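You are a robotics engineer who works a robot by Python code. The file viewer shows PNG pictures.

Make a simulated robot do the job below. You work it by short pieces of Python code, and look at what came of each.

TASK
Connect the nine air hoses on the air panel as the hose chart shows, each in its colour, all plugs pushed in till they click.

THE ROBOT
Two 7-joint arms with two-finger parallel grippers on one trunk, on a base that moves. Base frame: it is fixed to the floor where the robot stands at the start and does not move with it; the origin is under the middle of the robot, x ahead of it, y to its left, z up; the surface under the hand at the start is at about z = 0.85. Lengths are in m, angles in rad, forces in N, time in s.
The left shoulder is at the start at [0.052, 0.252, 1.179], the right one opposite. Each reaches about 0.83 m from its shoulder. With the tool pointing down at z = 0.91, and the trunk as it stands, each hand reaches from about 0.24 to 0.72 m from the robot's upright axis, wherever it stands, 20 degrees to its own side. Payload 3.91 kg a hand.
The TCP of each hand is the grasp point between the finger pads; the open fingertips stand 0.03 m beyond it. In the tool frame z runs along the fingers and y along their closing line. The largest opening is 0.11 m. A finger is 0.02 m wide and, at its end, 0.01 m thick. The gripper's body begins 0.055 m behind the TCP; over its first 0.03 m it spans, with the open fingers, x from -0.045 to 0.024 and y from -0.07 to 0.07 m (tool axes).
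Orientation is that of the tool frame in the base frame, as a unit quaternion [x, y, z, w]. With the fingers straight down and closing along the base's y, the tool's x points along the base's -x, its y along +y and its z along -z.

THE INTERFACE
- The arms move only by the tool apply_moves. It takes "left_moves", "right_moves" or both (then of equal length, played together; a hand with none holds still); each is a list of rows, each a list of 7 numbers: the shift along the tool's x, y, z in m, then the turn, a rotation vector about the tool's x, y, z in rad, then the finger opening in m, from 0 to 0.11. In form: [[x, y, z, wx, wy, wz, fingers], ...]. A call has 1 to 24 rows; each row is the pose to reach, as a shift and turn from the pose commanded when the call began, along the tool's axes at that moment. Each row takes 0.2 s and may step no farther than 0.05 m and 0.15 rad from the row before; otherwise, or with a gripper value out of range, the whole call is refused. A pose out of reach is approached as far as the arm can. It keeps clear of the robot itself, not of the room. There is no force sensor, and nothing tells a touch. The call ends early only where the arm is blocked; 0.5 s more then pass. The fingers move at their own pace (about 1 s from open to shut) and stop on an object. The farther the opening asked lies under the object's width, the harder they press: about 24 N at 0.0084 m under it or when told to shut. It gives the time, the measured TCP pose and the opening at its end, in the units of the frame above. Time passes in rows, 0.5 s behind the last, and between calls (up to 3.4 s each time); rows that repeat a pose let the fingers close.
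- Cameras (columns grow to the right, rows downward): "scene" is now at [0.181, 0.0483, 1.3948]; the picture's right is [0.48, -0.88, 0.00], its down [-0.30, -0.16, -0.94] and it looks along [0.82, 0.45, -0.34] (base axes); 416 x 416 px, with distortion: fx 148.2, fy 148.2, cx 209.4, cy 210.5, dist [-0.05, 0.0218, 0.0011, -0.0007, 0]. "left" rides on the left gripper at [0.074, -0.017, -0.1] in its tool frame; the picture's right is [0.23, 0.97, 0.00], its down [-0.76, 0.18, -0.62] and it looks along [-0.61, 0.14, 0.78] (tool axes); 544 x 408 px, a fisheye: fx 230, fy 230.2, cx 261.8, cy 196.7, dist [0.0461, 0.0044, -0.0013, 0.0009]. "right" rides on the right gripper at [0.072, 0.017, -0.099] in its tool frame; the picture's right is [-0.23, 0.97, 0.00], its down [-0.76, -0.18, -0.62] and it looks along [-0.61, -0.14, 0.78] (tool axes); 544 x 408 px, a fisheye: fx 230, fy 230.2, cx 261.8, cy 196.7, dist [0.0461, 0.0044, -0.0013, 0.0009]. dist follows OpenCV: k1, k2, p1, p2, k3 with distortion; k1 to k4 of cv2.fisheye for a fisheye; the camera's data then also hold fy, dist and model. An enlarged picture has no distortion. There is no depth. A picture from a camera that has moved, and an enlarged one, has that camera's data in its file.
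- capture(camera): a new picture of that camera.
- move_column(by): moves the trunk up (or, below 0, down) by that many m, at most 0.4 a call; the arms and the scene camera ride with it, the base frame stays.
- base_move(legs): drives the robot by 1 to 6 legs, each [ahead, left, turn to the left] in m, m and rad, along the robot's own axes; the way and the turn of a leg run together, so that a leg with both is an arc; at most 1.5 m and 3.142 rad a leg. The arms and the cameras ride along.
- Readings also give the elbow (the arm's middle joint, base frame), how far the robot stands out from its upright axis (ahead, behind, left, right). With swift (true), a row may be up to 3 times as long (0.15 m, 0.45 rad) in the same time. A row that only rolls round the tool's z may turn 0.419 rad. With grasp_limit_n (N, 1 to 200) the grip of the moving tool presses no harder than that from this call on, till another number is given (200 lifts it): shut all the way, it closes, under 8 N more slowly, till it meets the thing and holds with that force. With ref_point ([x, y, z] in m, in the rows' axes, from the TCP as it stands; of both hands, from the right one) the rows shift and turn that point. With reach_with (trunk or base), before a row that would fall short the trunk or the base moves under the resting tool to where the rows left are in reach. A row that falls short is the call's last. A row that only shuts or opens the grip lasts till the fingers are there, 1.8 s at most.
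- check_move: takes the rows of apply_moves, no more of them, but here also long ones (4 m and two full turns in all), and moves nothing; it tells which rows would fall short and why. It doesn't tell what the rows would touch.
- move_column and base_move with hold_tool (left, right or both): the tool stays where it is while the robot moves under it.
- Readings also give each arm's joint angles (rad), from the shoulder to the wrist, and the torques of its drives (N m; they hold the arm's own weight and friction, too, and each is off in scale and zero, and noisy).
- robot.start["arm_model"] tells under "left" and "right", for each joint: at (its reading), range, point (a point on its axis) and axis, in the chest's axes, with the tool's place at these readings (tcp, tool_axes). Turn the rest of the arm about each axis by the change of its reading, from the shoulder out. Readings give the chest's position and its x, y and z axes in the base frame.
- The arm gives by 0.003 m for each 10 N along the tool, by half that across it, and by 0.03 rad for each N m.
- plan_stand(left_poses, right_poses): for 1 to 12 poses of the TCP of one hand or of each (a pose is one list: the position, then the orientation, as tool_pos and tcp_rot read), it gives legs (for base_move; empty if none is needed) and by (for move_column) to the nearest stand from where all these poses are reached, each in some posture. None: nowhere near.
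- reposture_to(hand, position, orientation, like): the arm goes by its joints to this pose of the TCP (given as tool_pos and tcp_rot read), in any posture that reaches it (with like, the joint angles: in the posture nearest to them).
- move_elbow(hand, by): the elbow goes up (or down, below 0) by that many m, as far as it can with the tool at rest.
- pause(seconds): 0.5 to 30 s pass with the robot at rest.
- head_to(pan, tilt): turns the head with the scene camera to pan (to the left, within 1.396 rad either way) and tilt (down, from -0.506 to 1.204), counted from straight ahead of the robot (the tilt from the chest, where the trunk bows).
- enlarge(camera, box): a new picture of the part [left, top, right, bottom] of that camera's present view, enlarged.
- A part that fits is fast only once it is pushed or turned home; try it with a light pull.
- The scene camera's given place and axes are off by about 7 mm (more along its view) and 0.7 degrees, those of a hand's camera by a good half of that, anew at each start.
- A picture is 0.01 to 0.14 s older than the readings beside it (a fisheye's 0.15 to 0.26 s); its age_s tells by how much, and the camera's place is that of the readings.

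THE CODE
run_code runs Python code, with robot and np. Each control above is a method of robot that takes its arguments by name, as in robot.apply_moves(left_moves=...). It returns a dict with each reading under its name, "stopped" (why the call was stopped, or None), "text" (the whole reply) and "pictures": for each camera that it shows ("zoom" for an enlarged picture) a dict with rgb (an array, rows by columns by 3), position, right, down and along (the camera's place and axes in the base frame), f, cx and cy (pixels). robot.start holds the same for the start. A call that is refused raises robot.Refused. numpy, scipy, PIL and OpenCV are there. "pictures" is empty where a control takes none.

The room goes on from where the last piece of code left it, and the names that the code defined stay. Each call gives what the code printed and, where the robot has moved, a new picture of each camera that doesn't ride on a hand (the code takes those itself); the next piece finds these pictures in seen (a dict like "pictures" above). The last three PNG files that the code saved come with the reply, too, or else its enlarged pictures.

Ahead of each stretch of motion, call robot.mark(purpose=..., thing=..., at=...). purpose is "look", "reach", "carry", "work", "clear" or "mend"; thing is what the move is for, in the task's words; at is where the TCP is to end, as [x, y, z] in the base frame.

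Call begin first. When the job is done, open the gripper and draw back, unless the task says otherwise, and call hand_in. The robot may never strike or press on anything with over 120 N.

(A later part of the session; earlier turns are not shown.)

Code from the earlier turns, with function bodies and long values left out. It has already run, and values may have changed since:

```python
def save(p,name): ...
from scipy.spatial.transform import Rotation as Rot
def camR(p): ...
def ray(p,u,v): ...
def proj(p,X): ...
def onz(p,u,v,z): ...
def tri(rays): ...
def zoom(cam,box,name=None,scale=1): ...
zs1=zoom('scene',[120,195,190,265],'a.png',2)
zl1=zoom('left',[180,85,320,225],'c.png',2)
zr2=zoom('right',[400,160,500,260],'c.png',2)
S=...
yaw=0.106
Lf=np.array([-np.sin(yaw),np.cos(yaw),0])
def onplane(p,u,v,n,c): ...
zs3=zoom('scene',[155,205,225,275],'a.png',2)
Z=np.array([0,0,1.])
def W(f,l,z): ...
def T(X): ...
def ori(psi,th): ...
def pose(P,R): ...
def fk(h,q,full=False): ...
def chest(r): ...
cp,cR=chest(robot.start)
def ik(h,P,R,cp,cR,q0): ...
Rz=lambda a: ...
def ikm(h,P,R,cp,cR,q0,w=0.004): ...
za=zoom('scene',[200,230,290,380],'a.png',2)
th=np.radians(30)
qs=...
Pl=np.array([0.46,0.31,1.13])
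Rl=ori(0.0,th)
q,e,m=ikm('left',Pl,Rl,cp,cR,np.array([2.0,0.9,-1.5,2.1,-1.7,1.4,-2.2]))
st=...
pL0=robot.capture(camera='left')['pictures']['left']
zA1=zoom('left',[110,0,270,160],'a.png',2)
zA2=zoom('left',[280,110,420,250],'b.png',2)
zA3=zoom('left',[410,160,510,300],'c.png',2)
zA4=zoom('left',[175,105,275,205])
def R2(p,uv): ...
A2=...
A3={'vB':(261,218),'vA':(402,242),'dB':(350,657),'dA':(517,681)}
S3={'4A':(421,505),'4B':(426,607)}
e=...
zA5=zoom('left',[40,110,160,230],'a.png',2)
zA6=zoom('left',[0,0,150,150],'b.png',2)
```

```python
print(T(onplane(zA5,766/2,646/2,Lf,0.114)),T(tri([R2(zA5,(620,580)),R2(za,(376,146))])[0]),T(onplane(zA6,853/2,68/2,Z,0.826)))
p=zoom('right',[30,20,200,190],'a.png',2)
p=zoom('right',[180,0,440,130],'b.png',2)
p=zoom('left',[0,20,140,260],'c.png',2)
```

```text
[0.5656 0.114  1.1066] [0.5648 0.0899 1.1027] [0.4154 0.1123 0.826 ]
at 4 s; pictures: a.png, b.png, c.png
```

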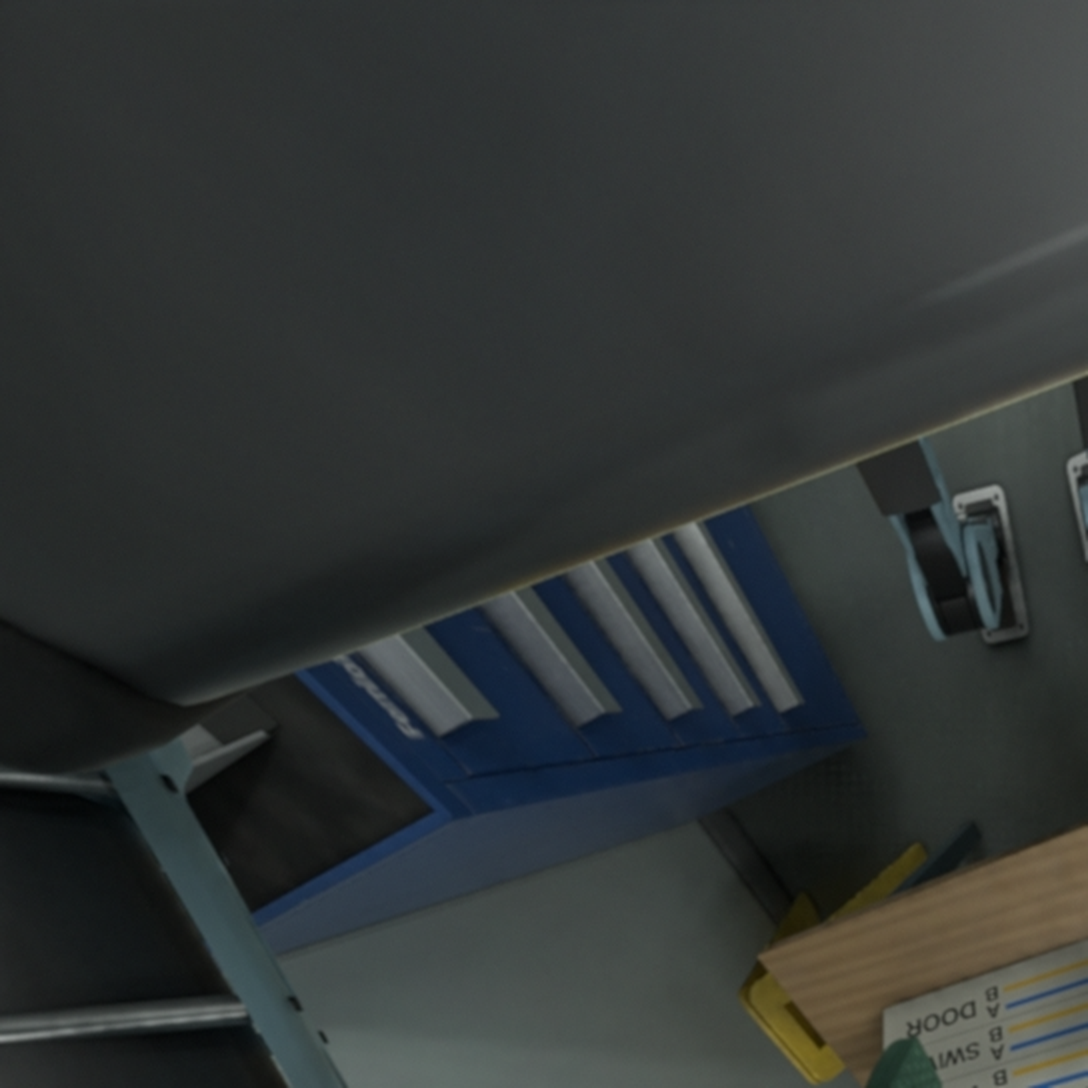

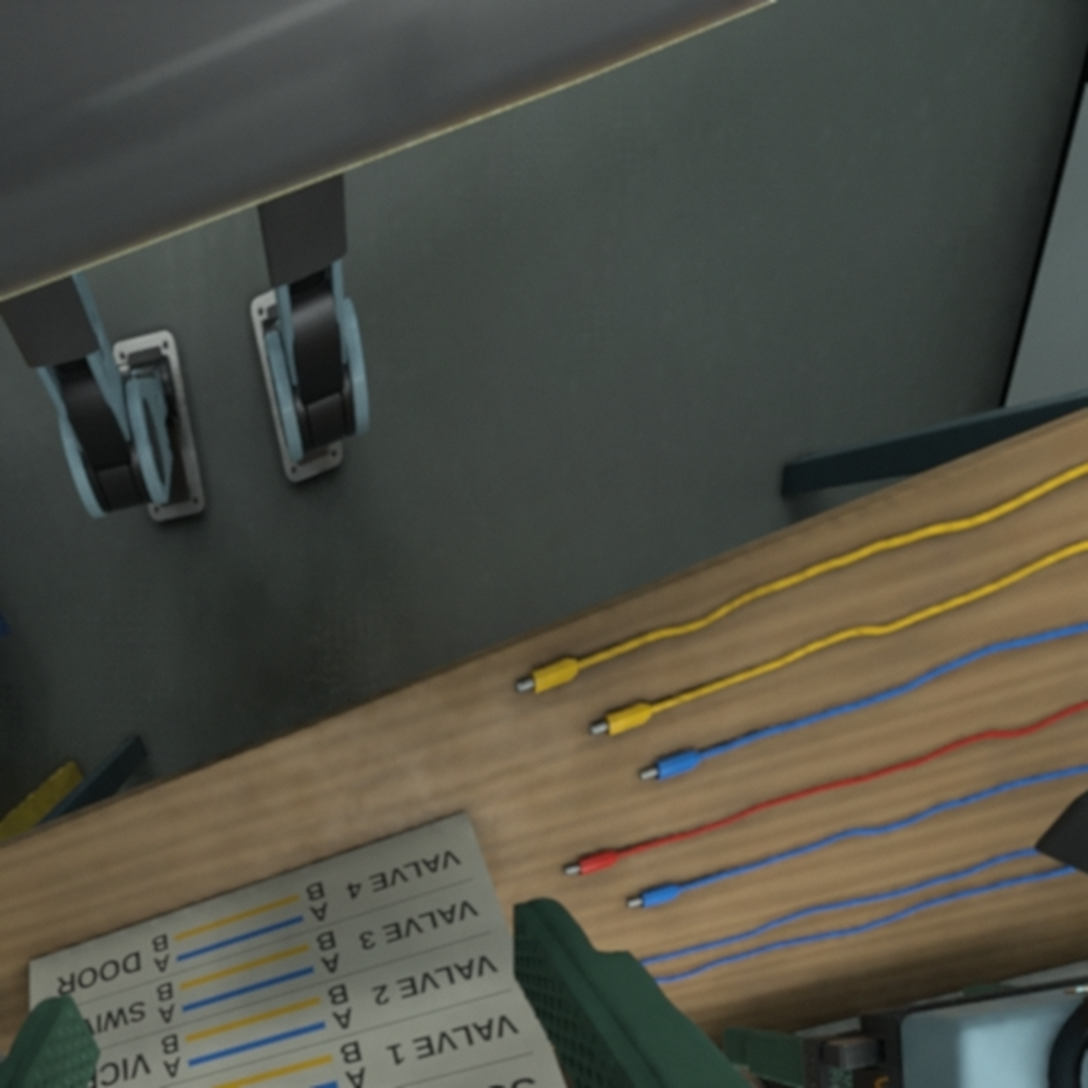

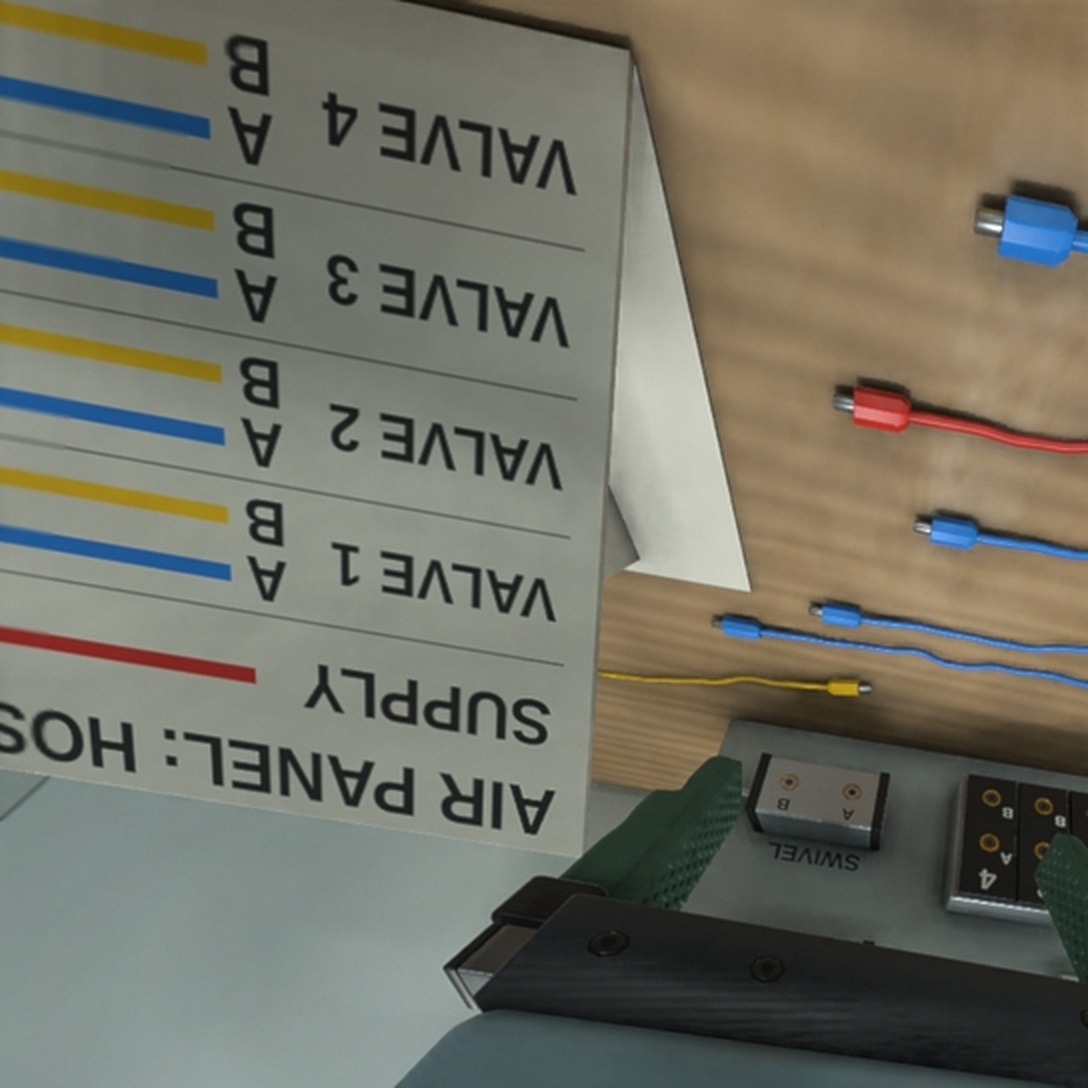

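```python
d=W(0.065,0.46,0)-np.array([-0.001,-0.0035,0]);v=Rz(-0.054)@d
robot.mark(purpose='reach',thing='air hoses',at=W(0.525,0.77,1.13).tolist())
st=robot.base_move(legs=[[float(v[0]),float(v[1]),0.104]]);print(st['text'])
st=robot.head_to(pan=0.0,tilt=0.3);print(st['text'])
pL1=robot.capture(camera='left')['pictures']['left'];save(pL1,'a.png')
pR1=robot.capture(camera='right')['pictures']['right'];save(pR1,'b.png')
```

```text
time: 12.8
left_tool_pos: [0.4451, 0.7917, 1.1285]
left_tcp_rot: [-0.047, 0.965, 0.011, 0.257]
left_width: 0.1099
left_joint angles: [2.124, 1.208, -1.37, 2.218, -1.745, 1.541, -2.142]
left_joint torques: [10.4, -1.91, 6.27, -1.54, -0.3, -0.25, 0.03]
left_elbow: [0.1557, 1.0049, 1.2108]
right_tool_pos: [0.3096, 0.502, 1.2811]
right_tcp_rot: [-0.049, 0.999, 0.0, 0.0]
right_width: 0.11
right_joint angles: [2.361, 0.023, -1.054, 1.665, -1.068, 2.005, -1.276]
right_joint torques: [13.23, 1.49, 8.5, -3.27, 0.02, 0.01, -0.07]
right_elbow: [0.3892, 0.2402, 1.3286]
trunk travel left (down, up): [-0.441, 0.073]
robot x, y, heading: [0.0155, 0.4383, 0.097]
stands out: [0.484, 0.28, 0.622, 0.319]
chest position: [0.0495, 0.4408, 1.1885]
chest axes: [[0.9229, 0.0911, -0.3742], [-0.0983, 0.9952, 0.0], [0.3724, 0.0368, 0.9273]]
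head pan, tilt: [0.499, 0.351]
stopped in leg 1: the robot was blocked (the scanner: something stands in an arm's way); the commanded pose is now the measured one
time: 14.2
left_tool_pos: [0.4451, 0.7918, 1.1285]
left_tcp_rot: [-0.047, 0.965, 0.011, 0.257]
left_width: 0.1099
left_joint angles: [2.124, 1.208, -1.37, 2.218, -1.745, 1.541, -2.142]
left_joint torques: [10.36, -1.97, 6.33, -1.58, -0.32, -0.23, 0.04]
left_elbow: [0.1557, 1.0049, 1.2108]
right_tool_pos: [0.3096, 0.502, 1.2811]
right_tcp_rot: [-0.049, 0.999, 0.0, 0.0]
right_width: 0.11
right_joint angles: [2.361, 0.023, -1.054, 1.665, -1.068, 2.005, -1.276]
right_joint torques: [13.11, 1.52, 8.38, -3.24, -0.01, 0.03, -0.08]
right_elbow: [0.3892, 0.2402, 1.3286]
trunk travel left (down, up): [-0.441, 0.073]
robot x, y, heading: [0.0155, 0.4383, 0.097]
stands out: [0.484, 0.28, 0.622, 0.319]
chest position: [0.0496, 0.4408, 1.1885]
chest axes: [[0.9228, 0.0911, -0.3742], [-0.0983, 0.9952, 0.0], [0.3724, 0.0368, 0.9273]]
head pan, tilt: [0.002, 0.298]
at 14 s; pictures: scene, a.png, b.png
```

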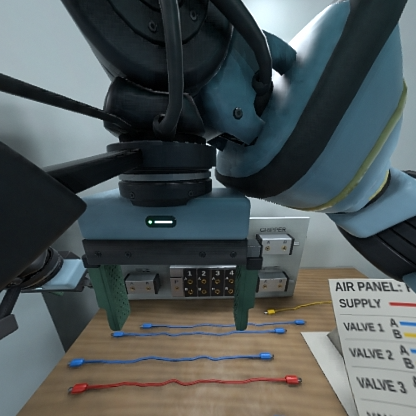

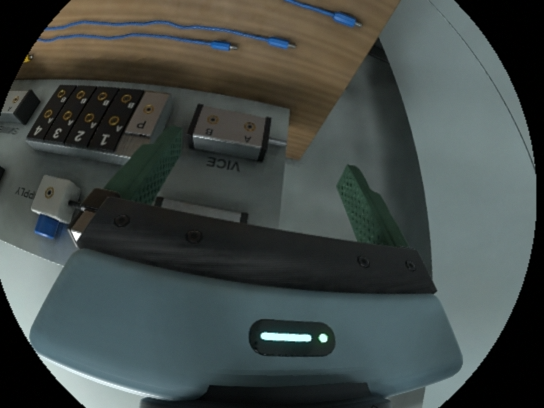

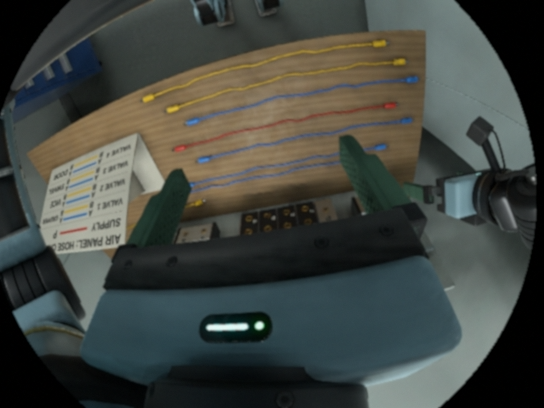

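```python
stB=st
zB1=zoom('scene',[250,250,370,370],'a.png',2)
zB2=zoom('right',[90,120,230,260],'b.png',2)
zB3=zoom('right',[360,0,544,200],'c.png',2)
print(T(st['chest position']),T(st['left_elbow']),T(st['right_elbow']))
```

```text
[0.096  0.4331 1.1885] [0.2611 0.9828 1.2108] [0.4124 0.1977 1.3286]
at 14 s; pictures: a.png, b.png, c.png
```

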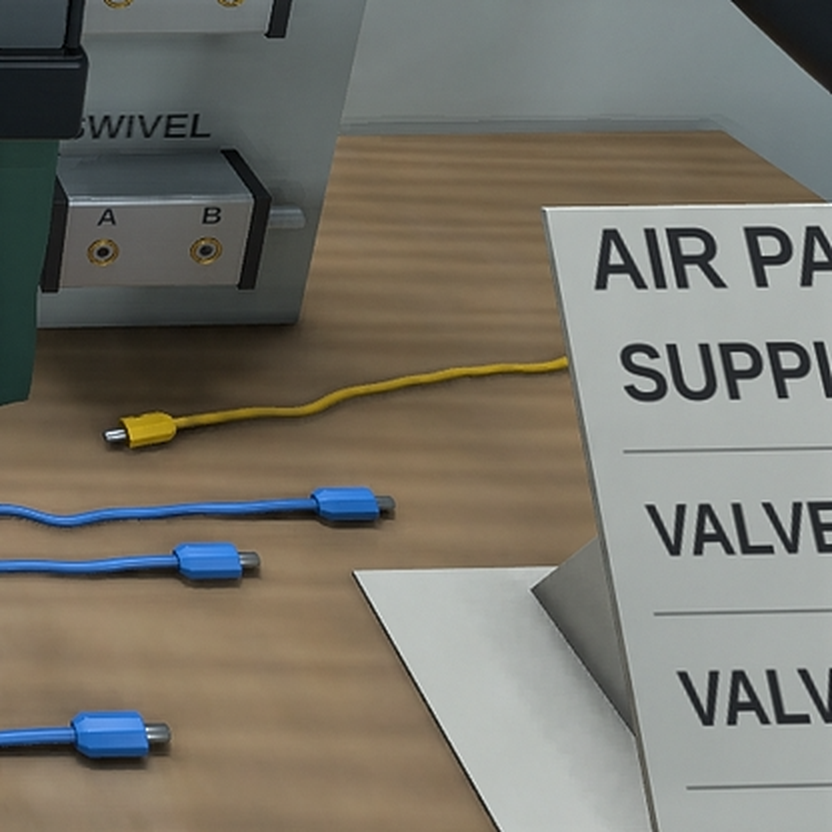

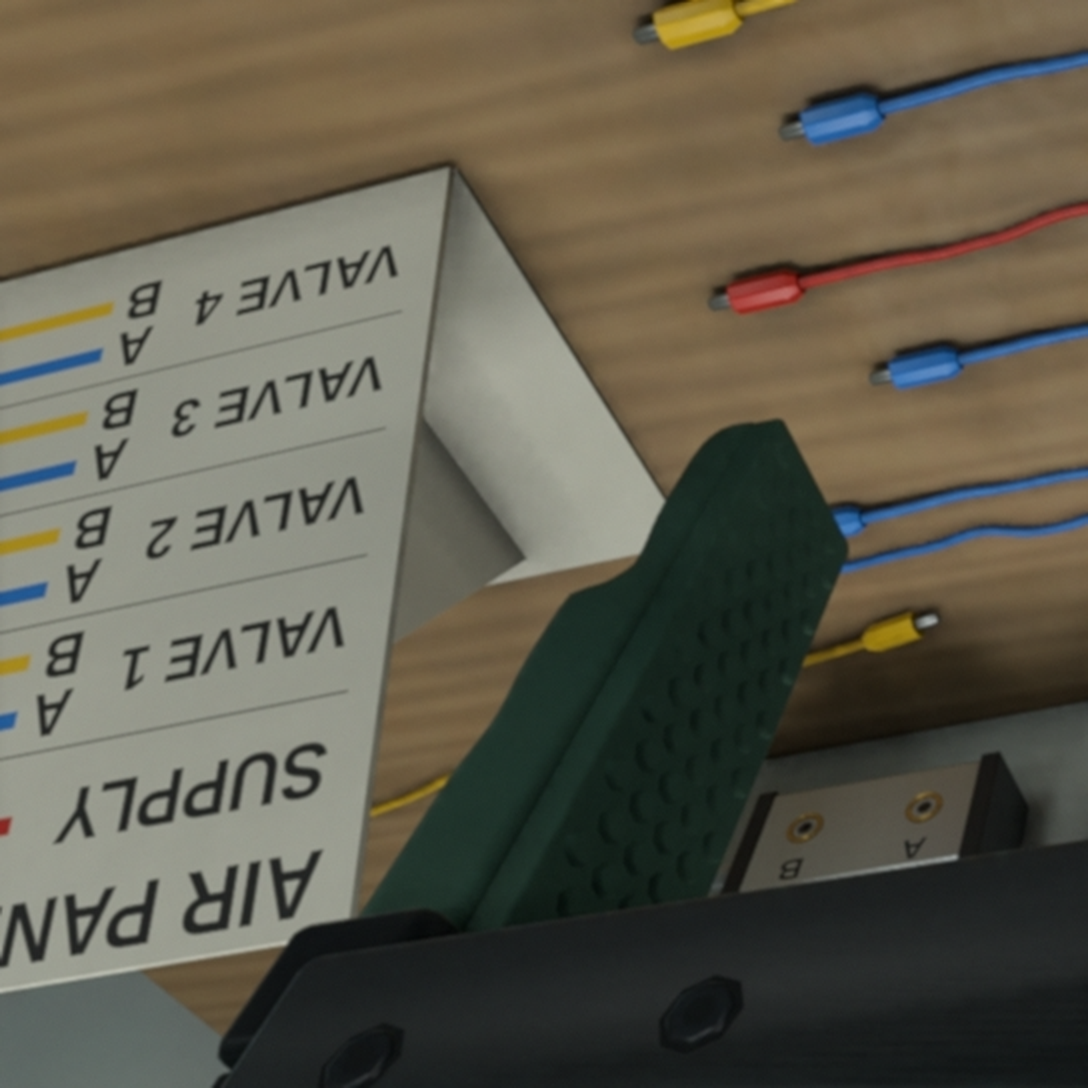

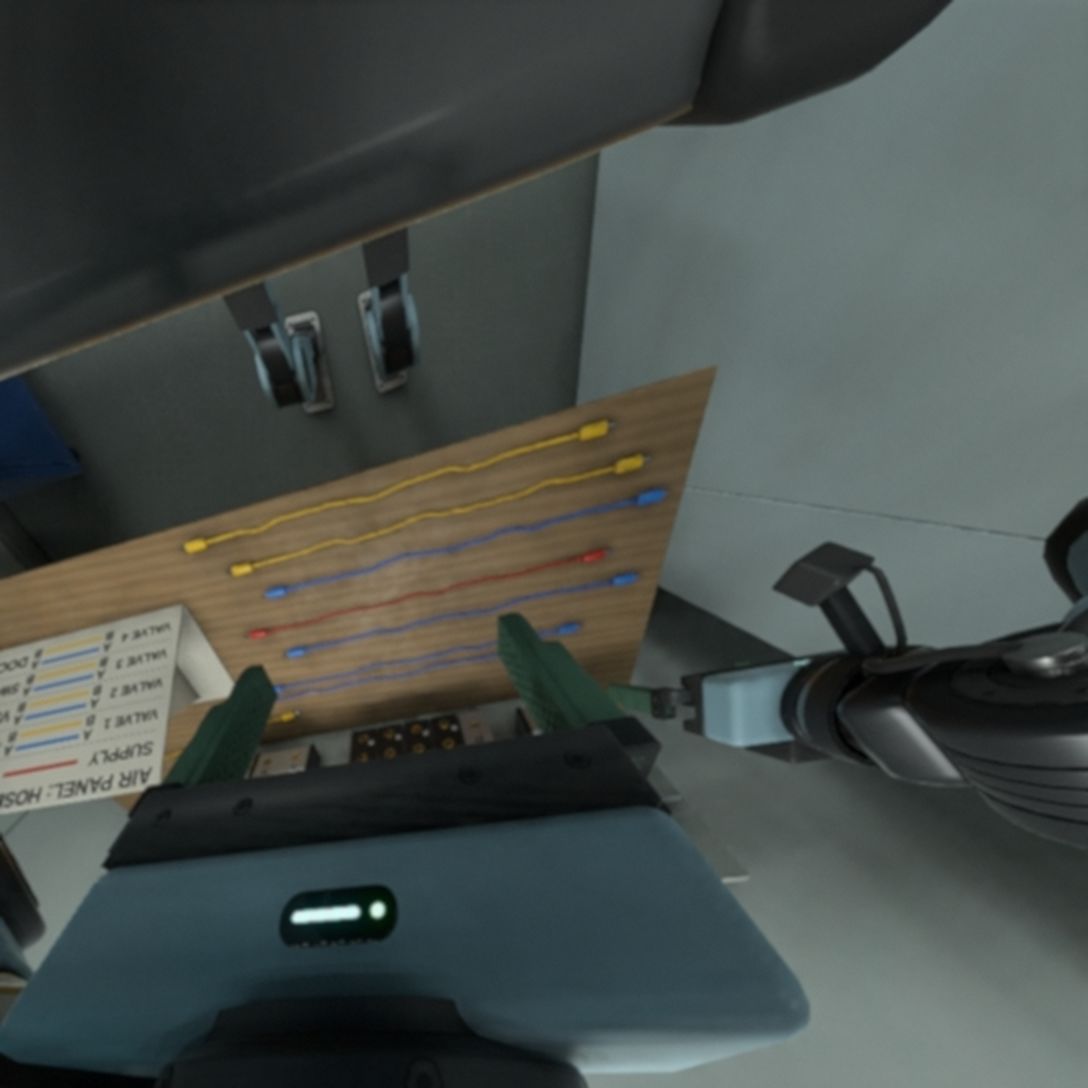

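```python
PORT={'vA':(0.72,0.735,0.935),'vB':(0.72,0.675,0.935),'P':(0.72,0.57,0.94),'1A':(0.725,0.52,0.967),'1B':(0.725,0.52,0.915),'2A':(0.725,0.465,0.967),'2B':(0.725,0.465,0.915),'3A':(0.725,0.412,0.967),'3B':(0.725,0.412,0.915),'4A':(0.725,0.358,0.967),'4B':(0.725,0.358,0.915),
'dA':(0.72,0.72,1.115),'dB':(0.72,0.66,1.115),'sup':(0.72,0.45,1.115),'sA':(0.72,0.205,0.935),'sB':(0.72,0.145,0.935),'gA':(0.72,0.215,1.115),'gB':(0.72,0.155,1.115)}
zB4=zoom('left',[180,90,280,190],'a.png',2)
zB5=zoom('left',[30,70,180,220],'b.png',2)
zB6=zoom('scene',[115,225,255,325],'c.png',2)
zB7=zoom('scene',[245,220,315,300])
zB8=zoom('right',[230,170,350,260])
```

```text
at 14 s; pictures: a.png, b.png, c.png
```

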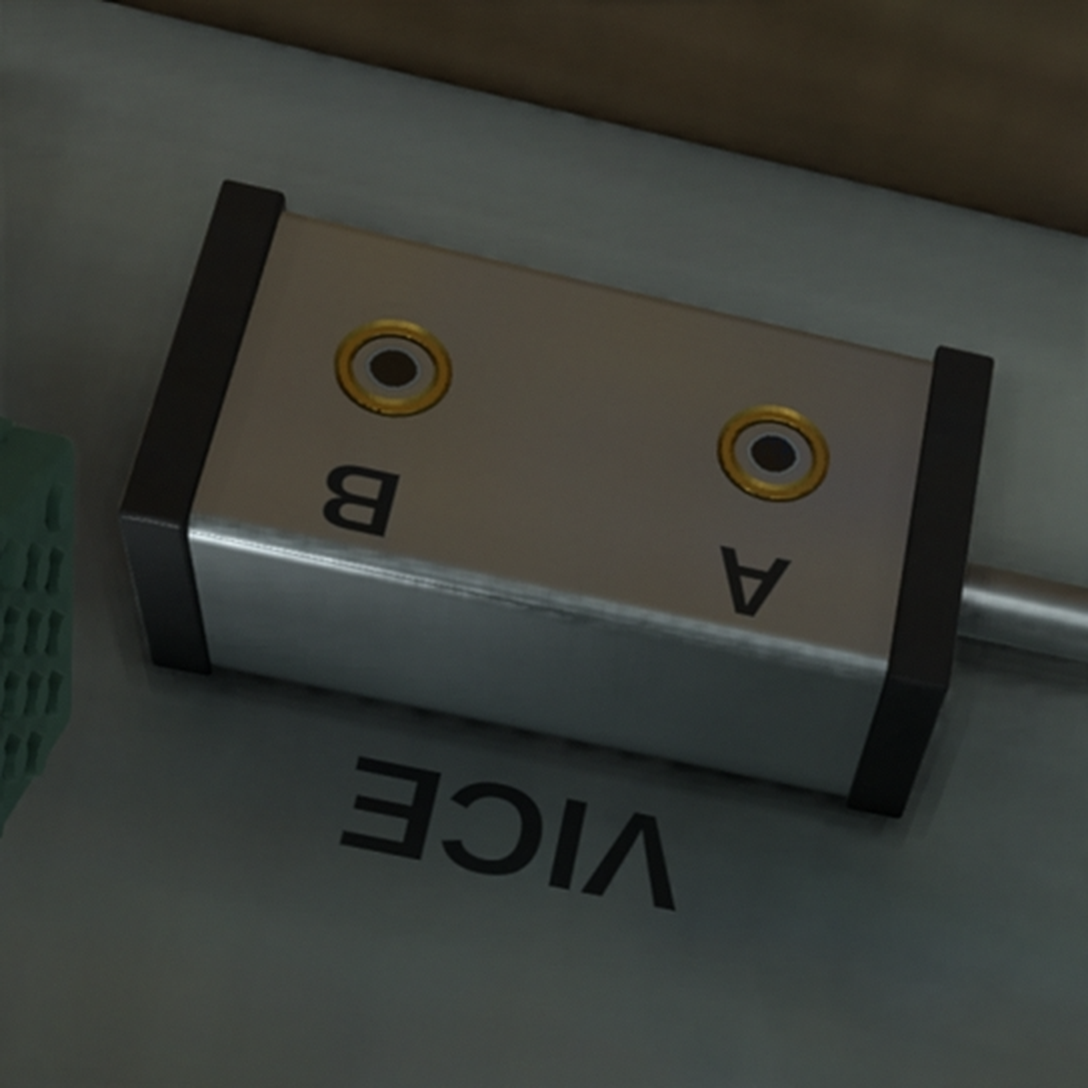

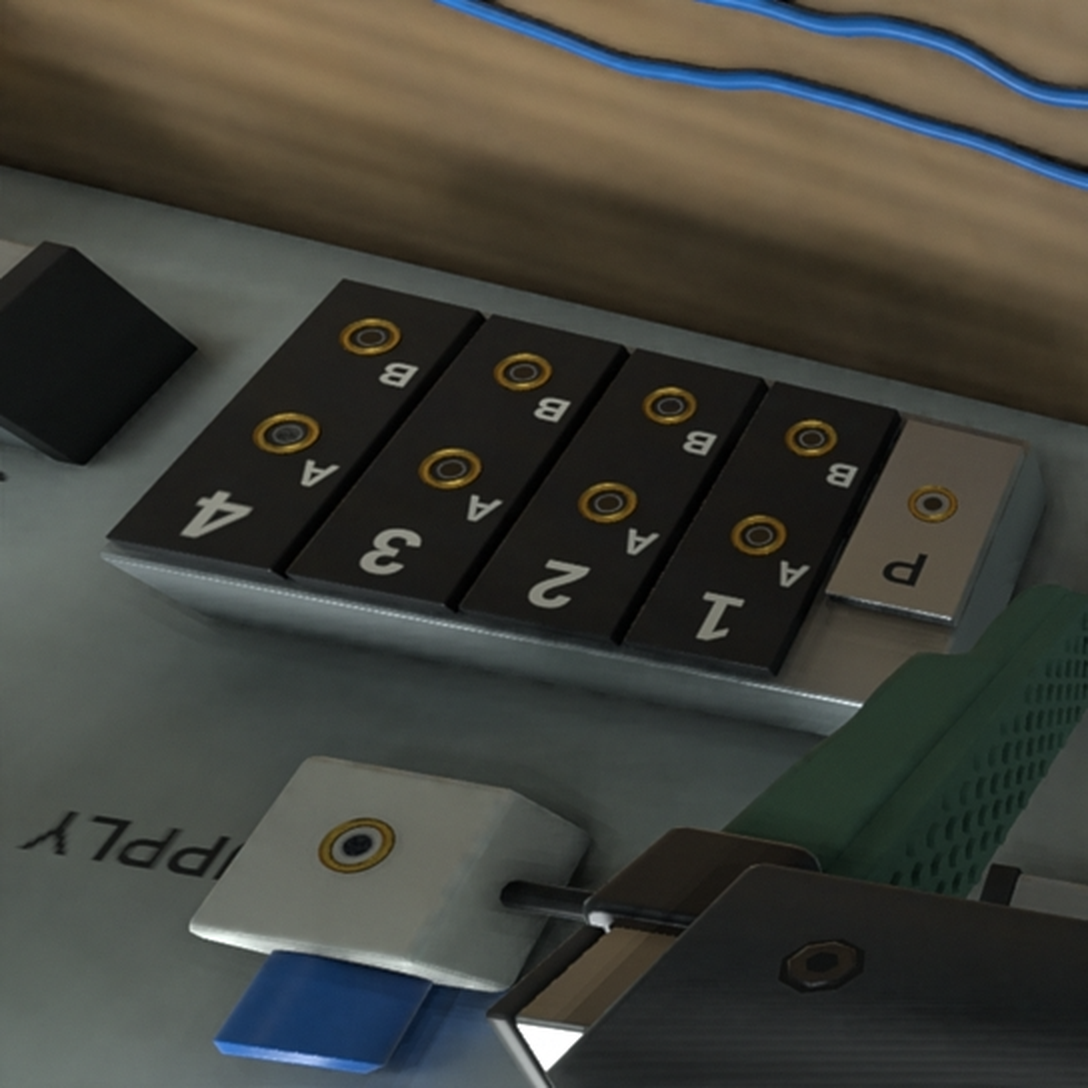

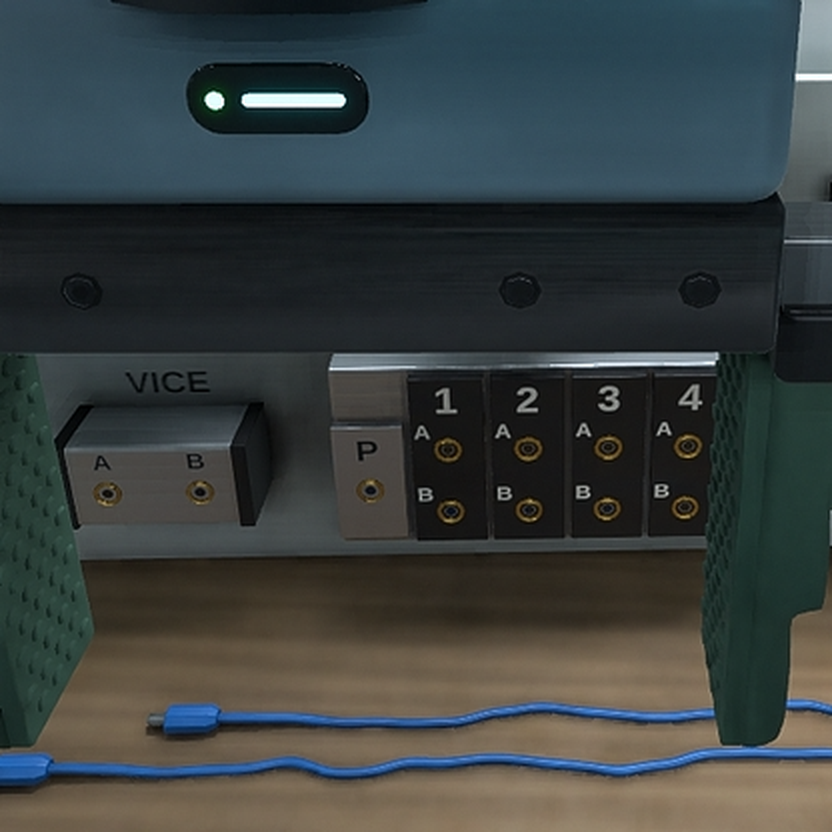

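```python
from scipy.interpolate import CubicSpline, PchipInterpolator
from scipy.spatial.transform import RotationSpline, Slerp
def meas(st,h): return np.array(st[h+'_tool_pos'],float),Rot.from_quat(st[h+'_tcp_rot']).as_matrix()
CMD={h:list(meas(st,h))+[0.11] for h in ('left','right')}
LOG=[]
def dense(h,wps):
    # wps: list of (P,R,width[,frac]) ; returns sampler s in [0,1] and needed length in rows
    P=[CMD[h][0]]+[np.array(w[0],float) for w in wps];R=[CMD[h][1]]+[w[1] for w in wps];G=[CMD[h][2]]+[w[2] for w in wps]
    c=[0]
    for i in range(1,len(P)):
        c.append(c[-1]+max(np.linalg.norm(P[i]-P[i-1])/0.05,Rot.from_matrix(R[i]@R[i-1].T).magnitude()/0.15,1e-3))
    c=np.array(c)/c[-1]
    if len(wps[0])>3: c=np.array([0]+[w[3] for w in wps],float)
    fp=PchipInterpolator(c,np.array(P));fg=PchipInterpolator(c,np.array(G))
    sl=Slerp(c,Rot.from_matrix(np.array(R)))
    return lambda s:(fp(s),sl(np.clip(s,0,1)).as_matrix(),float(np.clip(fg(s),0,0.11)))
def plan(left=None,right=None,vmax=0.042,wmax=0.135,nmin=1,ease=True):
    S={h:dense(h,w) for h,w in (('left',left),('right',right)) if w}
    for n in range(nmin,200):
        u=np.arange(n+1)/n
        s=(0.55*u+0.45*(0.5-0.5*np.cos(np.pi*u))) if ease else u
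        ok=True;out={}
        for h in S:
            seq=[S[h](x) for x in s];out[h]=seq[1:]
            for a,b in zip(seq[:-1],seq[1:]):
                if np.linalg.norm(a[0]-b[0])>vmax or Rot.from_matrix(a[1]@b[1].T).magnitude()>wmax: ok=False;break
            if not ok:break
        if ok: return out
def torows(h,seq):
    P0,R0,_=CMD[h]
    return [[float(x) for x in np.r_[R0.T@(P-P0),Rot.from_matrix(R0.T@R).as_rotvec(),g]] for P,R,g in seq]
def show(st):
    print('t',st['time'],'stopped:',st['stopped'])
    for h in ('left','right'):
        P,R=meas(st,h)
        print(h,'tcp',T(P),'err mm',(T(P-CMD[h][0])*1000).round(1),'rot mrad',(T(Rot.from_matrix(R@CMD[h][1].T).as_rotvec())*1000).round(0),'w',st[h+'_width'],'elbow',T(st[h+'_elbow']).round(3),'q',np.round(st[h+'_joint angles'],2))
def play(seqs,quiet=False,**kw):
    global st
    n=len(next(iter(seqs.values())))
    for i in range(0,n,24):
        a={h+'_moves':torows(h,seqs[h][i:i+24]) for h in seqs}
        st=robot.apply_moves(**a,**kw);LOG.append(st['text'])
        for h in seqs: CMD[h]=list(seqs[h][min(i+23,n-1)])
        if st['stopped']:
            print(st['text'])
            for h in seqs: CMD[h][0],CMD[h][1]=meas(st,h)
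            break
    if not quiet: show(st)
    return st
def chk(seqs):
    a={h+'_moves':torows(h,seqs[h][:24] if len(seqs[h])<=24 else [seqs[h][i] for i in np.linspace(0,len(seqs[h])-1,24).round().astype(int)]) for h in seqs}
    r=robot.check_move(**a);print(len(next(iter(seqs.values()))),'rows:',r['text']);return r
tgt=W(0.50,0.28,1.06)
sq=plan(right=[(tgt,ori(yaw,th),0.045)])
chk(sq)
robot.mark(purpose='reach',thing='air hoses',at=tgt.tolist())
play(sq);print(st['text'])
pR2=robot.capture(camera='right')['pictures']['right'];save(pR2,'b.png')
```

```text
10 rows: every row is in reach
t 16.6 stopped: None
left tcp [0.5264 0.7403 1.1286] err mm [0.  0.  0.1] rot mrad [2. 2. 1.] w 0.1099 elbow [0.263 0.985 1.212] q [ 2.13  1.21 -1.36  2.22 -1.74  1.55 -2.14]
right tcp [0.499  0.2811 1.06  ] err mm [-1.   1.1  0. ] rot mrad [ 3. -1. -2.] w 0.0448 elbow [ 0.369 -0.025  1.236] q [ 2.19  0.75 -1.65  2.32 -1.92  1.51 -1.55]
time: 16.6
left_tool_pos: [0.4451, 0.7918, 1.1286]
left_tcp_rot: [-0.047, 0.965, 0.012, 0.256]
left_width: 0.1099
left_joint angles: [2.131, 1.208, -1.365, 2.218, -1.74, 1.548, -2.142]
left_joint torques: [10.15, -2.53, 6.14, -1.51, -0.35, -0.21, 0.06]
left_elbow: [0.1574, 1.0077, 1.2116]
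right_tool_pos: [0.4665, 0.3323, 1.06]
right_tcp_rot: [-0.05, 0.965, 0.015, 0.259]
right_width: 0.0448
right_joint angles: [2.187, 0.747, -1.653, 2.321, -1.923, 1.51, -1.552]
right_joint torques: [13.88, -1.97, 9.28, -1.91, -0.59, 0.14, -0.03]
right_elbow: [0.3696, 0.0143, 1.2357]
right joints allow a turn about the tool's z of: [4.712, -1.571]
trunk travel left (down, up): [-0.441, 0.073]
robot x, y, heading: [0.0155, 0.4383, 0.097]
stands out: [0.484, 0.28, 0.622, 0.521]
chest position: [0.0492, 0.4403, 1.1869]
chest axes: [[0.9211, 0.091, -0.3787], [-0.0983, 0.9952, 0.0], [0.3768, 0.0372, 0.9255]]
head pan, tilt: [0.002, 0.298]
at 17 s; pictures: scene, b.png
```

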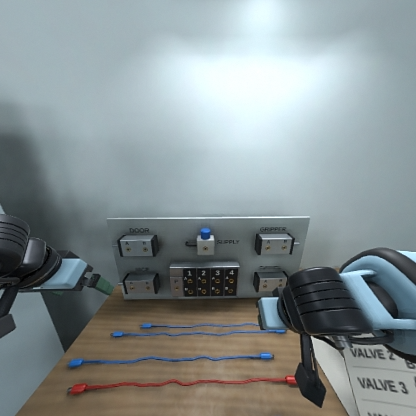

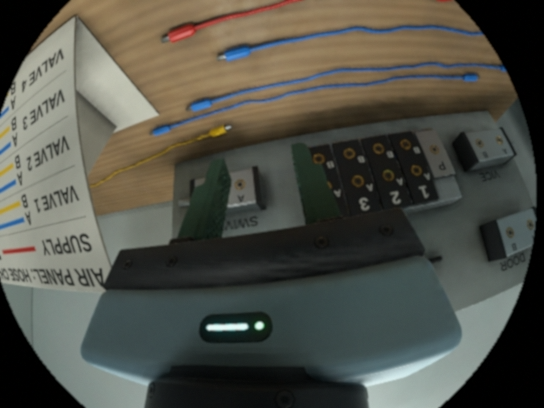

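```python
stC=st
zC1=zoom('scene',[100,200,210,310])
zC2=zoom('scene',[185,200,315,310],'a.png',2)
zC3=zoom('right',[300,110,460,220])
zC4=zoom('right',[440,110,544,280])
zC5=zoom('right',[190,140,290,240])
zC6=zoom('right',[70,90,240,230],'b.png',2)
robot.mark(purpose='look',thing='fourth yellow hose',at=tgt.tolist())
st=robot.head_to(pan=-1.3,tilt=0.3)
```

```text
at 18 s; pictures: scene, a.png, b.png
```

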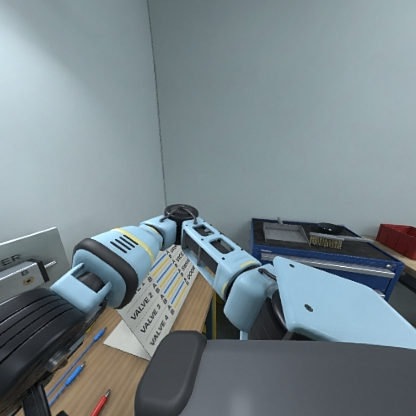

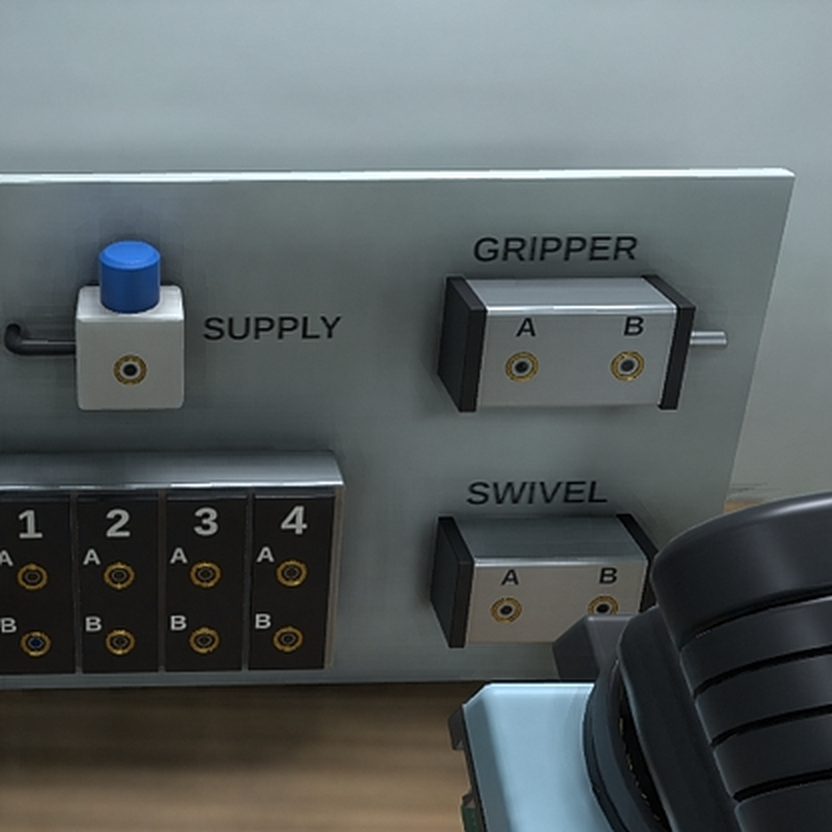

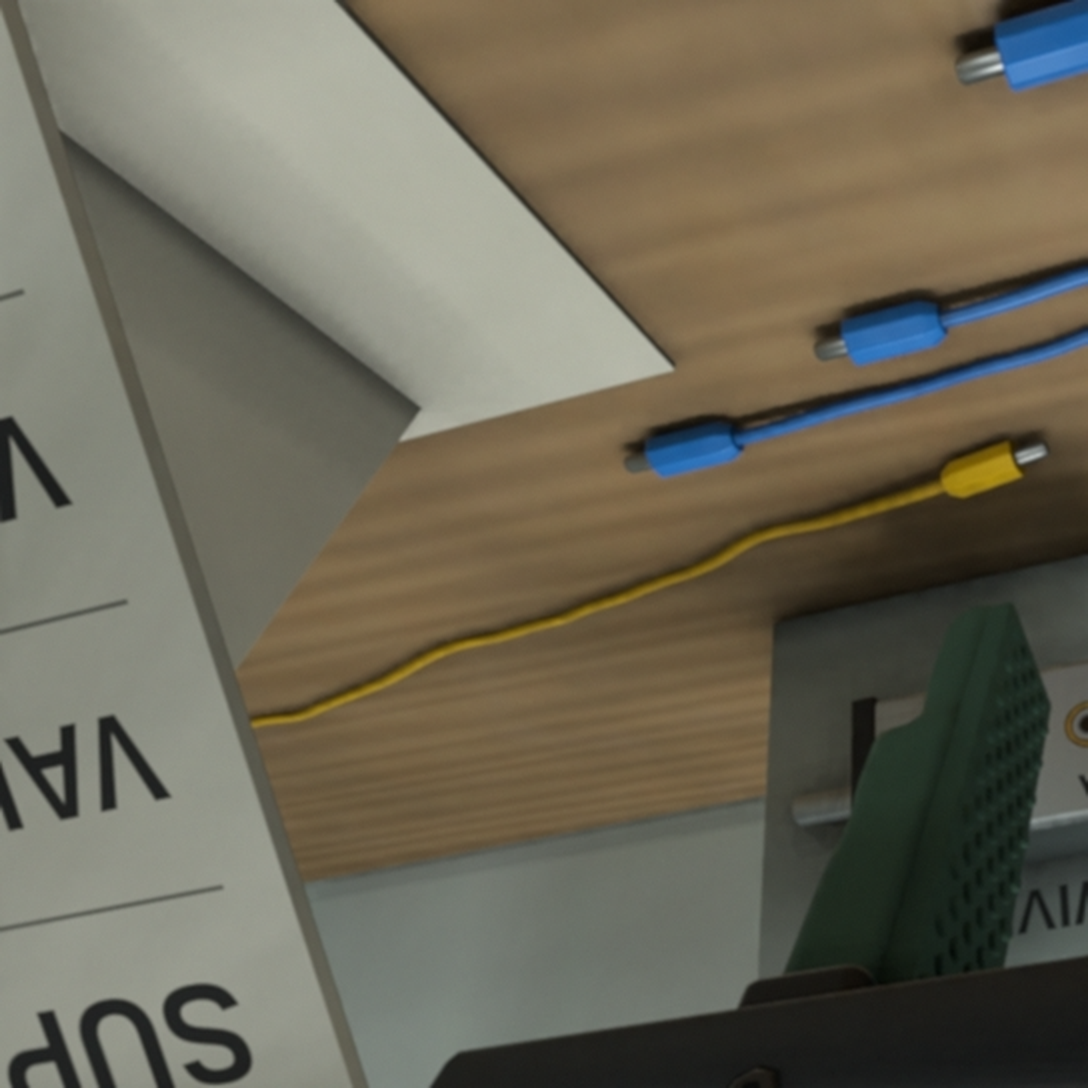

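```python
p=zoom('scene',[245,180,375,290],'a.png',2)
p=zoom('scene',[330,190,416,340],'b.png',2)
p=zoom('scene',[160,260,260,360],'c.png',2)
```

```text
at 18 s; pictures: a.png, b.png, c.png
```

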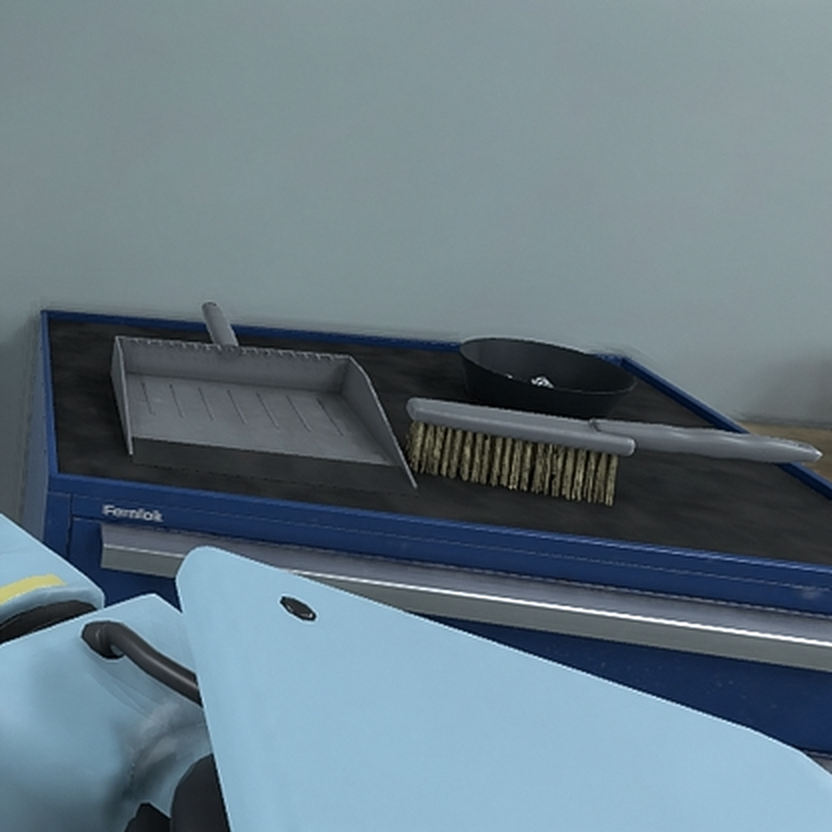

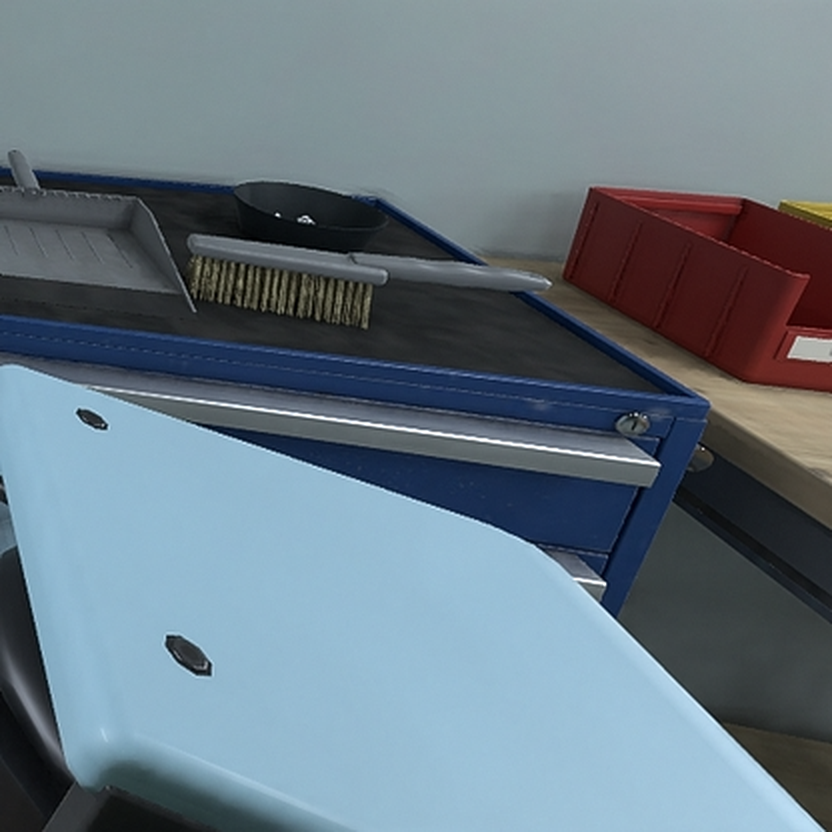

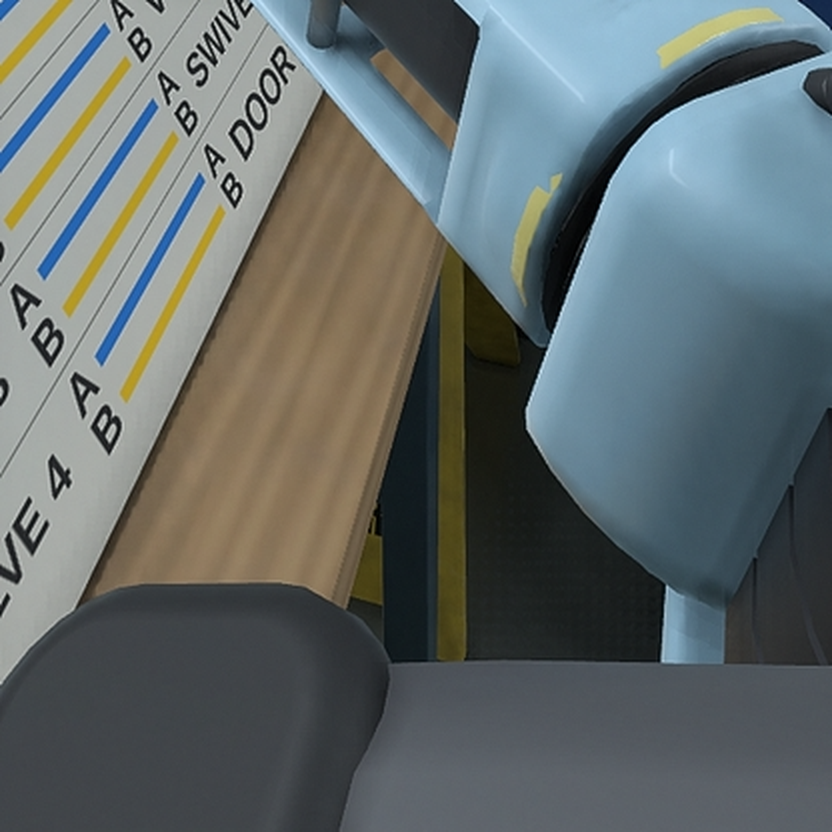

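```python
from scipy.ndimage import map_coordinates, gaussian_filter
from scipy.signal import fftconvolve
DEL={c:np.zeros(6) for c in ('scene','left','right')}   # mount errors in camera axes
BERR={0:np.zeros(3),1:np.zeros(3)}; STAND=1
def corr(p,cam,stand=None,dl=None,be=None):
    dl=DEL[cam] if dl is None else dl
    be=BERR[STAND if stand is None else stand] if be is None else be
    R=camR(p);pos=np.array(p['position'])+R@dl[:3];R=R@Rot.from_rotvec(dl[3:]).as_matrix()
    Q=Rz(be[2]);pos=Q@pos+np.array([be[0],be[1],0]);R=Q@R
    q=dict(p);q.update(position=pos,right=R[:,0],down=R[:,1],along=R[:,2]);return q
def rectify(p,C,e1,e2,half=0.03,res=0.0002):
    g=np.arange(-half,half+1e-9,res);A,B=np.meshgrid(g,g)
    X=C+A.reshape(-1,1)*e1+B.reshape(-1,1)*e2;uv=proj(p,X)
    im=np.stack([map_coordinates(p['rgb'][:,:,c].astype(float),[uv[:,1],uv[:,0]],order=1,cval=0) for c in range(3)],-1).reshape(len(g),len(g),3)
    return im,g
def findring(p,C,search=0.018,rad=(0.0064,0.0088)):
    uv=proj(p,C);H,Wd=p['rgb'].shape[:2]
    if not(5<uv[0]<Wd-5 and 5<uv[1]<H-5) or (C-p['position'])@p['along']<0.02: return None
    im,g=rectify(p,C,-Lf,-Z,half=search+0.012)
    b=(0.6*im[...,0]+0.4*im[...,1]-im[...,2])/(im.sum(-1)/3+25)
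    k=np.arange(-0.0115,0.01151,0.0002);rr=np.hypot(*np.meshgrid(k,k))
    ring=gaussian_filter(((rr>rad[0])&(rr<rad[1])).astype(float),1.5);m=(rr<0.0115).astype(float)
    t=(ring-ring[m>0].mean())*m;t/=np.sqrt((t**2).sum())
    n=m.sum();s1=fftconvolve(b,m,'same');s2=fftconvolve(b*b,m,'same')
    sc=fftconvolve(b,t,'same')/np.sqrt(np.maximum(s2-s1**2/n,1e-3))
    A,B=np.meshgrid(g,g);sc[np.hypot(A,B)>search]=-1
    i,j=np.unravel_index(sc.argmax(),sc.shape)
    def sub(a,b_,c): 
        d=a-2*b_+c; return 0 if d>=0 or min(a,c)<-0.5 else 0.5*(a-c)/d
    X=C-Lf*(g[j]+0.0002*sub(*sc[i,j-1:j+2]))-Z*(g[i]+0.0002*sub(*sc[i-1:i+2,j]))
    return proj(p,X),sc[i,j],X
PW={k:W(*v) for k,v in PORT.items()}
OBS=[];VIEW=0
def addobs(p,cam,stand,view,search=0.018,thr=0.72,verbose=True):
    q=corr(p,cam,stand);out=[]
    for k in PW:
        r=findring(q,PW[k],search)
        if r and r[1]>thr:
            OBS.append(dict(cam=cam,stand=stand,view=view,p={a:b for a,b in p.items() if a!='rgb'},k=k,uv=r[0],sc=r[1]));out.append((k,round(r[1],2),tuple((T(r[2]-PW[k])[1:]*1000).round(1))))
    if verbose: print(cam,view,' '.join('%s %.2f(%.1f,%.1f)'%(a,b,*c) for a,b,c in out))
PICS=[(zs1,'scene',0,'s0'),(zs3,'scene',0,'s0'),(zr2,'right',0,'r0'),(zA2,'left',0,'lA'),(zA3,'left',0,'lA'),(zA4,'left',0,'lA'),(zB4,'left',1,'lB'),(zB5,'left',1,'lB'),(zB6,'scene',1,'sB'),(zB7,'scene',1,'sB'),(zB8,'right',1,'rB'),(zB2,'right',1,'rB'),(zC1,'scene',1,'sC'),(zC2,'scene',1,'sC'),(zC3,'right',1,'rC'),(zC4,'right',1,'rC'),(zC5,'right',1,'rC')]
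for a in PICS: addobs(*a,search=0.024)
```

```text
scene s0 vA 0.77(9.8,2.5) vB 0.83(7.3,3.4) P 0.85(-2.9,-1.2) dA 0.83(11.3,-2.8) dB 0.85(8.9,-2.3) sup 0.92(1.7,0.7)
scene s0 P 0.85(-2.8,-1.0) sup 0.93(1.9,0.7)
right r0 vB 0.80(-3.8,3.0) P 0.83(-11.5,-3.1) sup 0.94(-5.8,-4.1)
left lA P 0.88(1.7,3.0) 1A 0.79(0.9,5.5) 1B 0.77(1.6,5.1) 2B 0.78(1.6,4.4) 3B 0.78(-0.2,3.6) 4A 0.81(-1.9,3.3) 4B 0.79(-0.9,3.1)
left lA vA 0.81(16.2,11.5) vB 0.83(13.0,10.6) dA 0.86(15.7,8.3) dB 0.88(12.3,7.2)
left lA sA 0.94(11.9,4.4) sB 0.95(10.3,3.6)
left lB vA 0.85(-1.7,-2.9) vB 0.86(-5.4,-3.3)
left lB P 0.86(-17.8,-10.1) sup 0.88(-18.0,-4.7)
scene sB vA 0.83(-0.3,0.8) vB 0.80(-2.7,1.8)
scene sB sA 0.90(3.0,8.0) sB 0.89(2.4,8.8) gA 0.94(3.5,1.0) gB 0.94(3.0,1.6)
right rB P 0.89(-15.2,-13.0) 1A 0.77(-18.4,-11.8) 2A 0.77(-17.4,-11.9) 3A 0.74(-18.4,-12.2)
right rB sA 0.84(-1.1,-7.0) sB 0.84(-2.5,-7.0)
scene sC vA 0.85(-0.3,0.7) vB 0.85(-2.7,1.5) P 0.83(-12.5,-2.8) dA 0.89(1.2,-3.6) dB 0.90(-1.1,-3.0) sup 0.93(-7.4,0.1)
scene sC sup 0.92(-7.3,0.3) sA 0.88(3.4,8.3) gA 0.90(4.0,1.4) gB 0.89(3.5,1.9)
right rC P 0.94(-11.5,3.5) 1A 0.80(-11.5,6.8) 1B 0.78(-11.3,7.5) 2A 0.82(-10.2,6.7) 2B 0.79(-9.8,7.2) 3A 0.81(-10.7,6.5) 3B 0.79(-10.4,7.1) 4B 0.78(-9.9,6.7)
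right rC 
right rC sA 0.98(6.9,8.6)
at 18 s; pictures: none, as the robot has not moved
```

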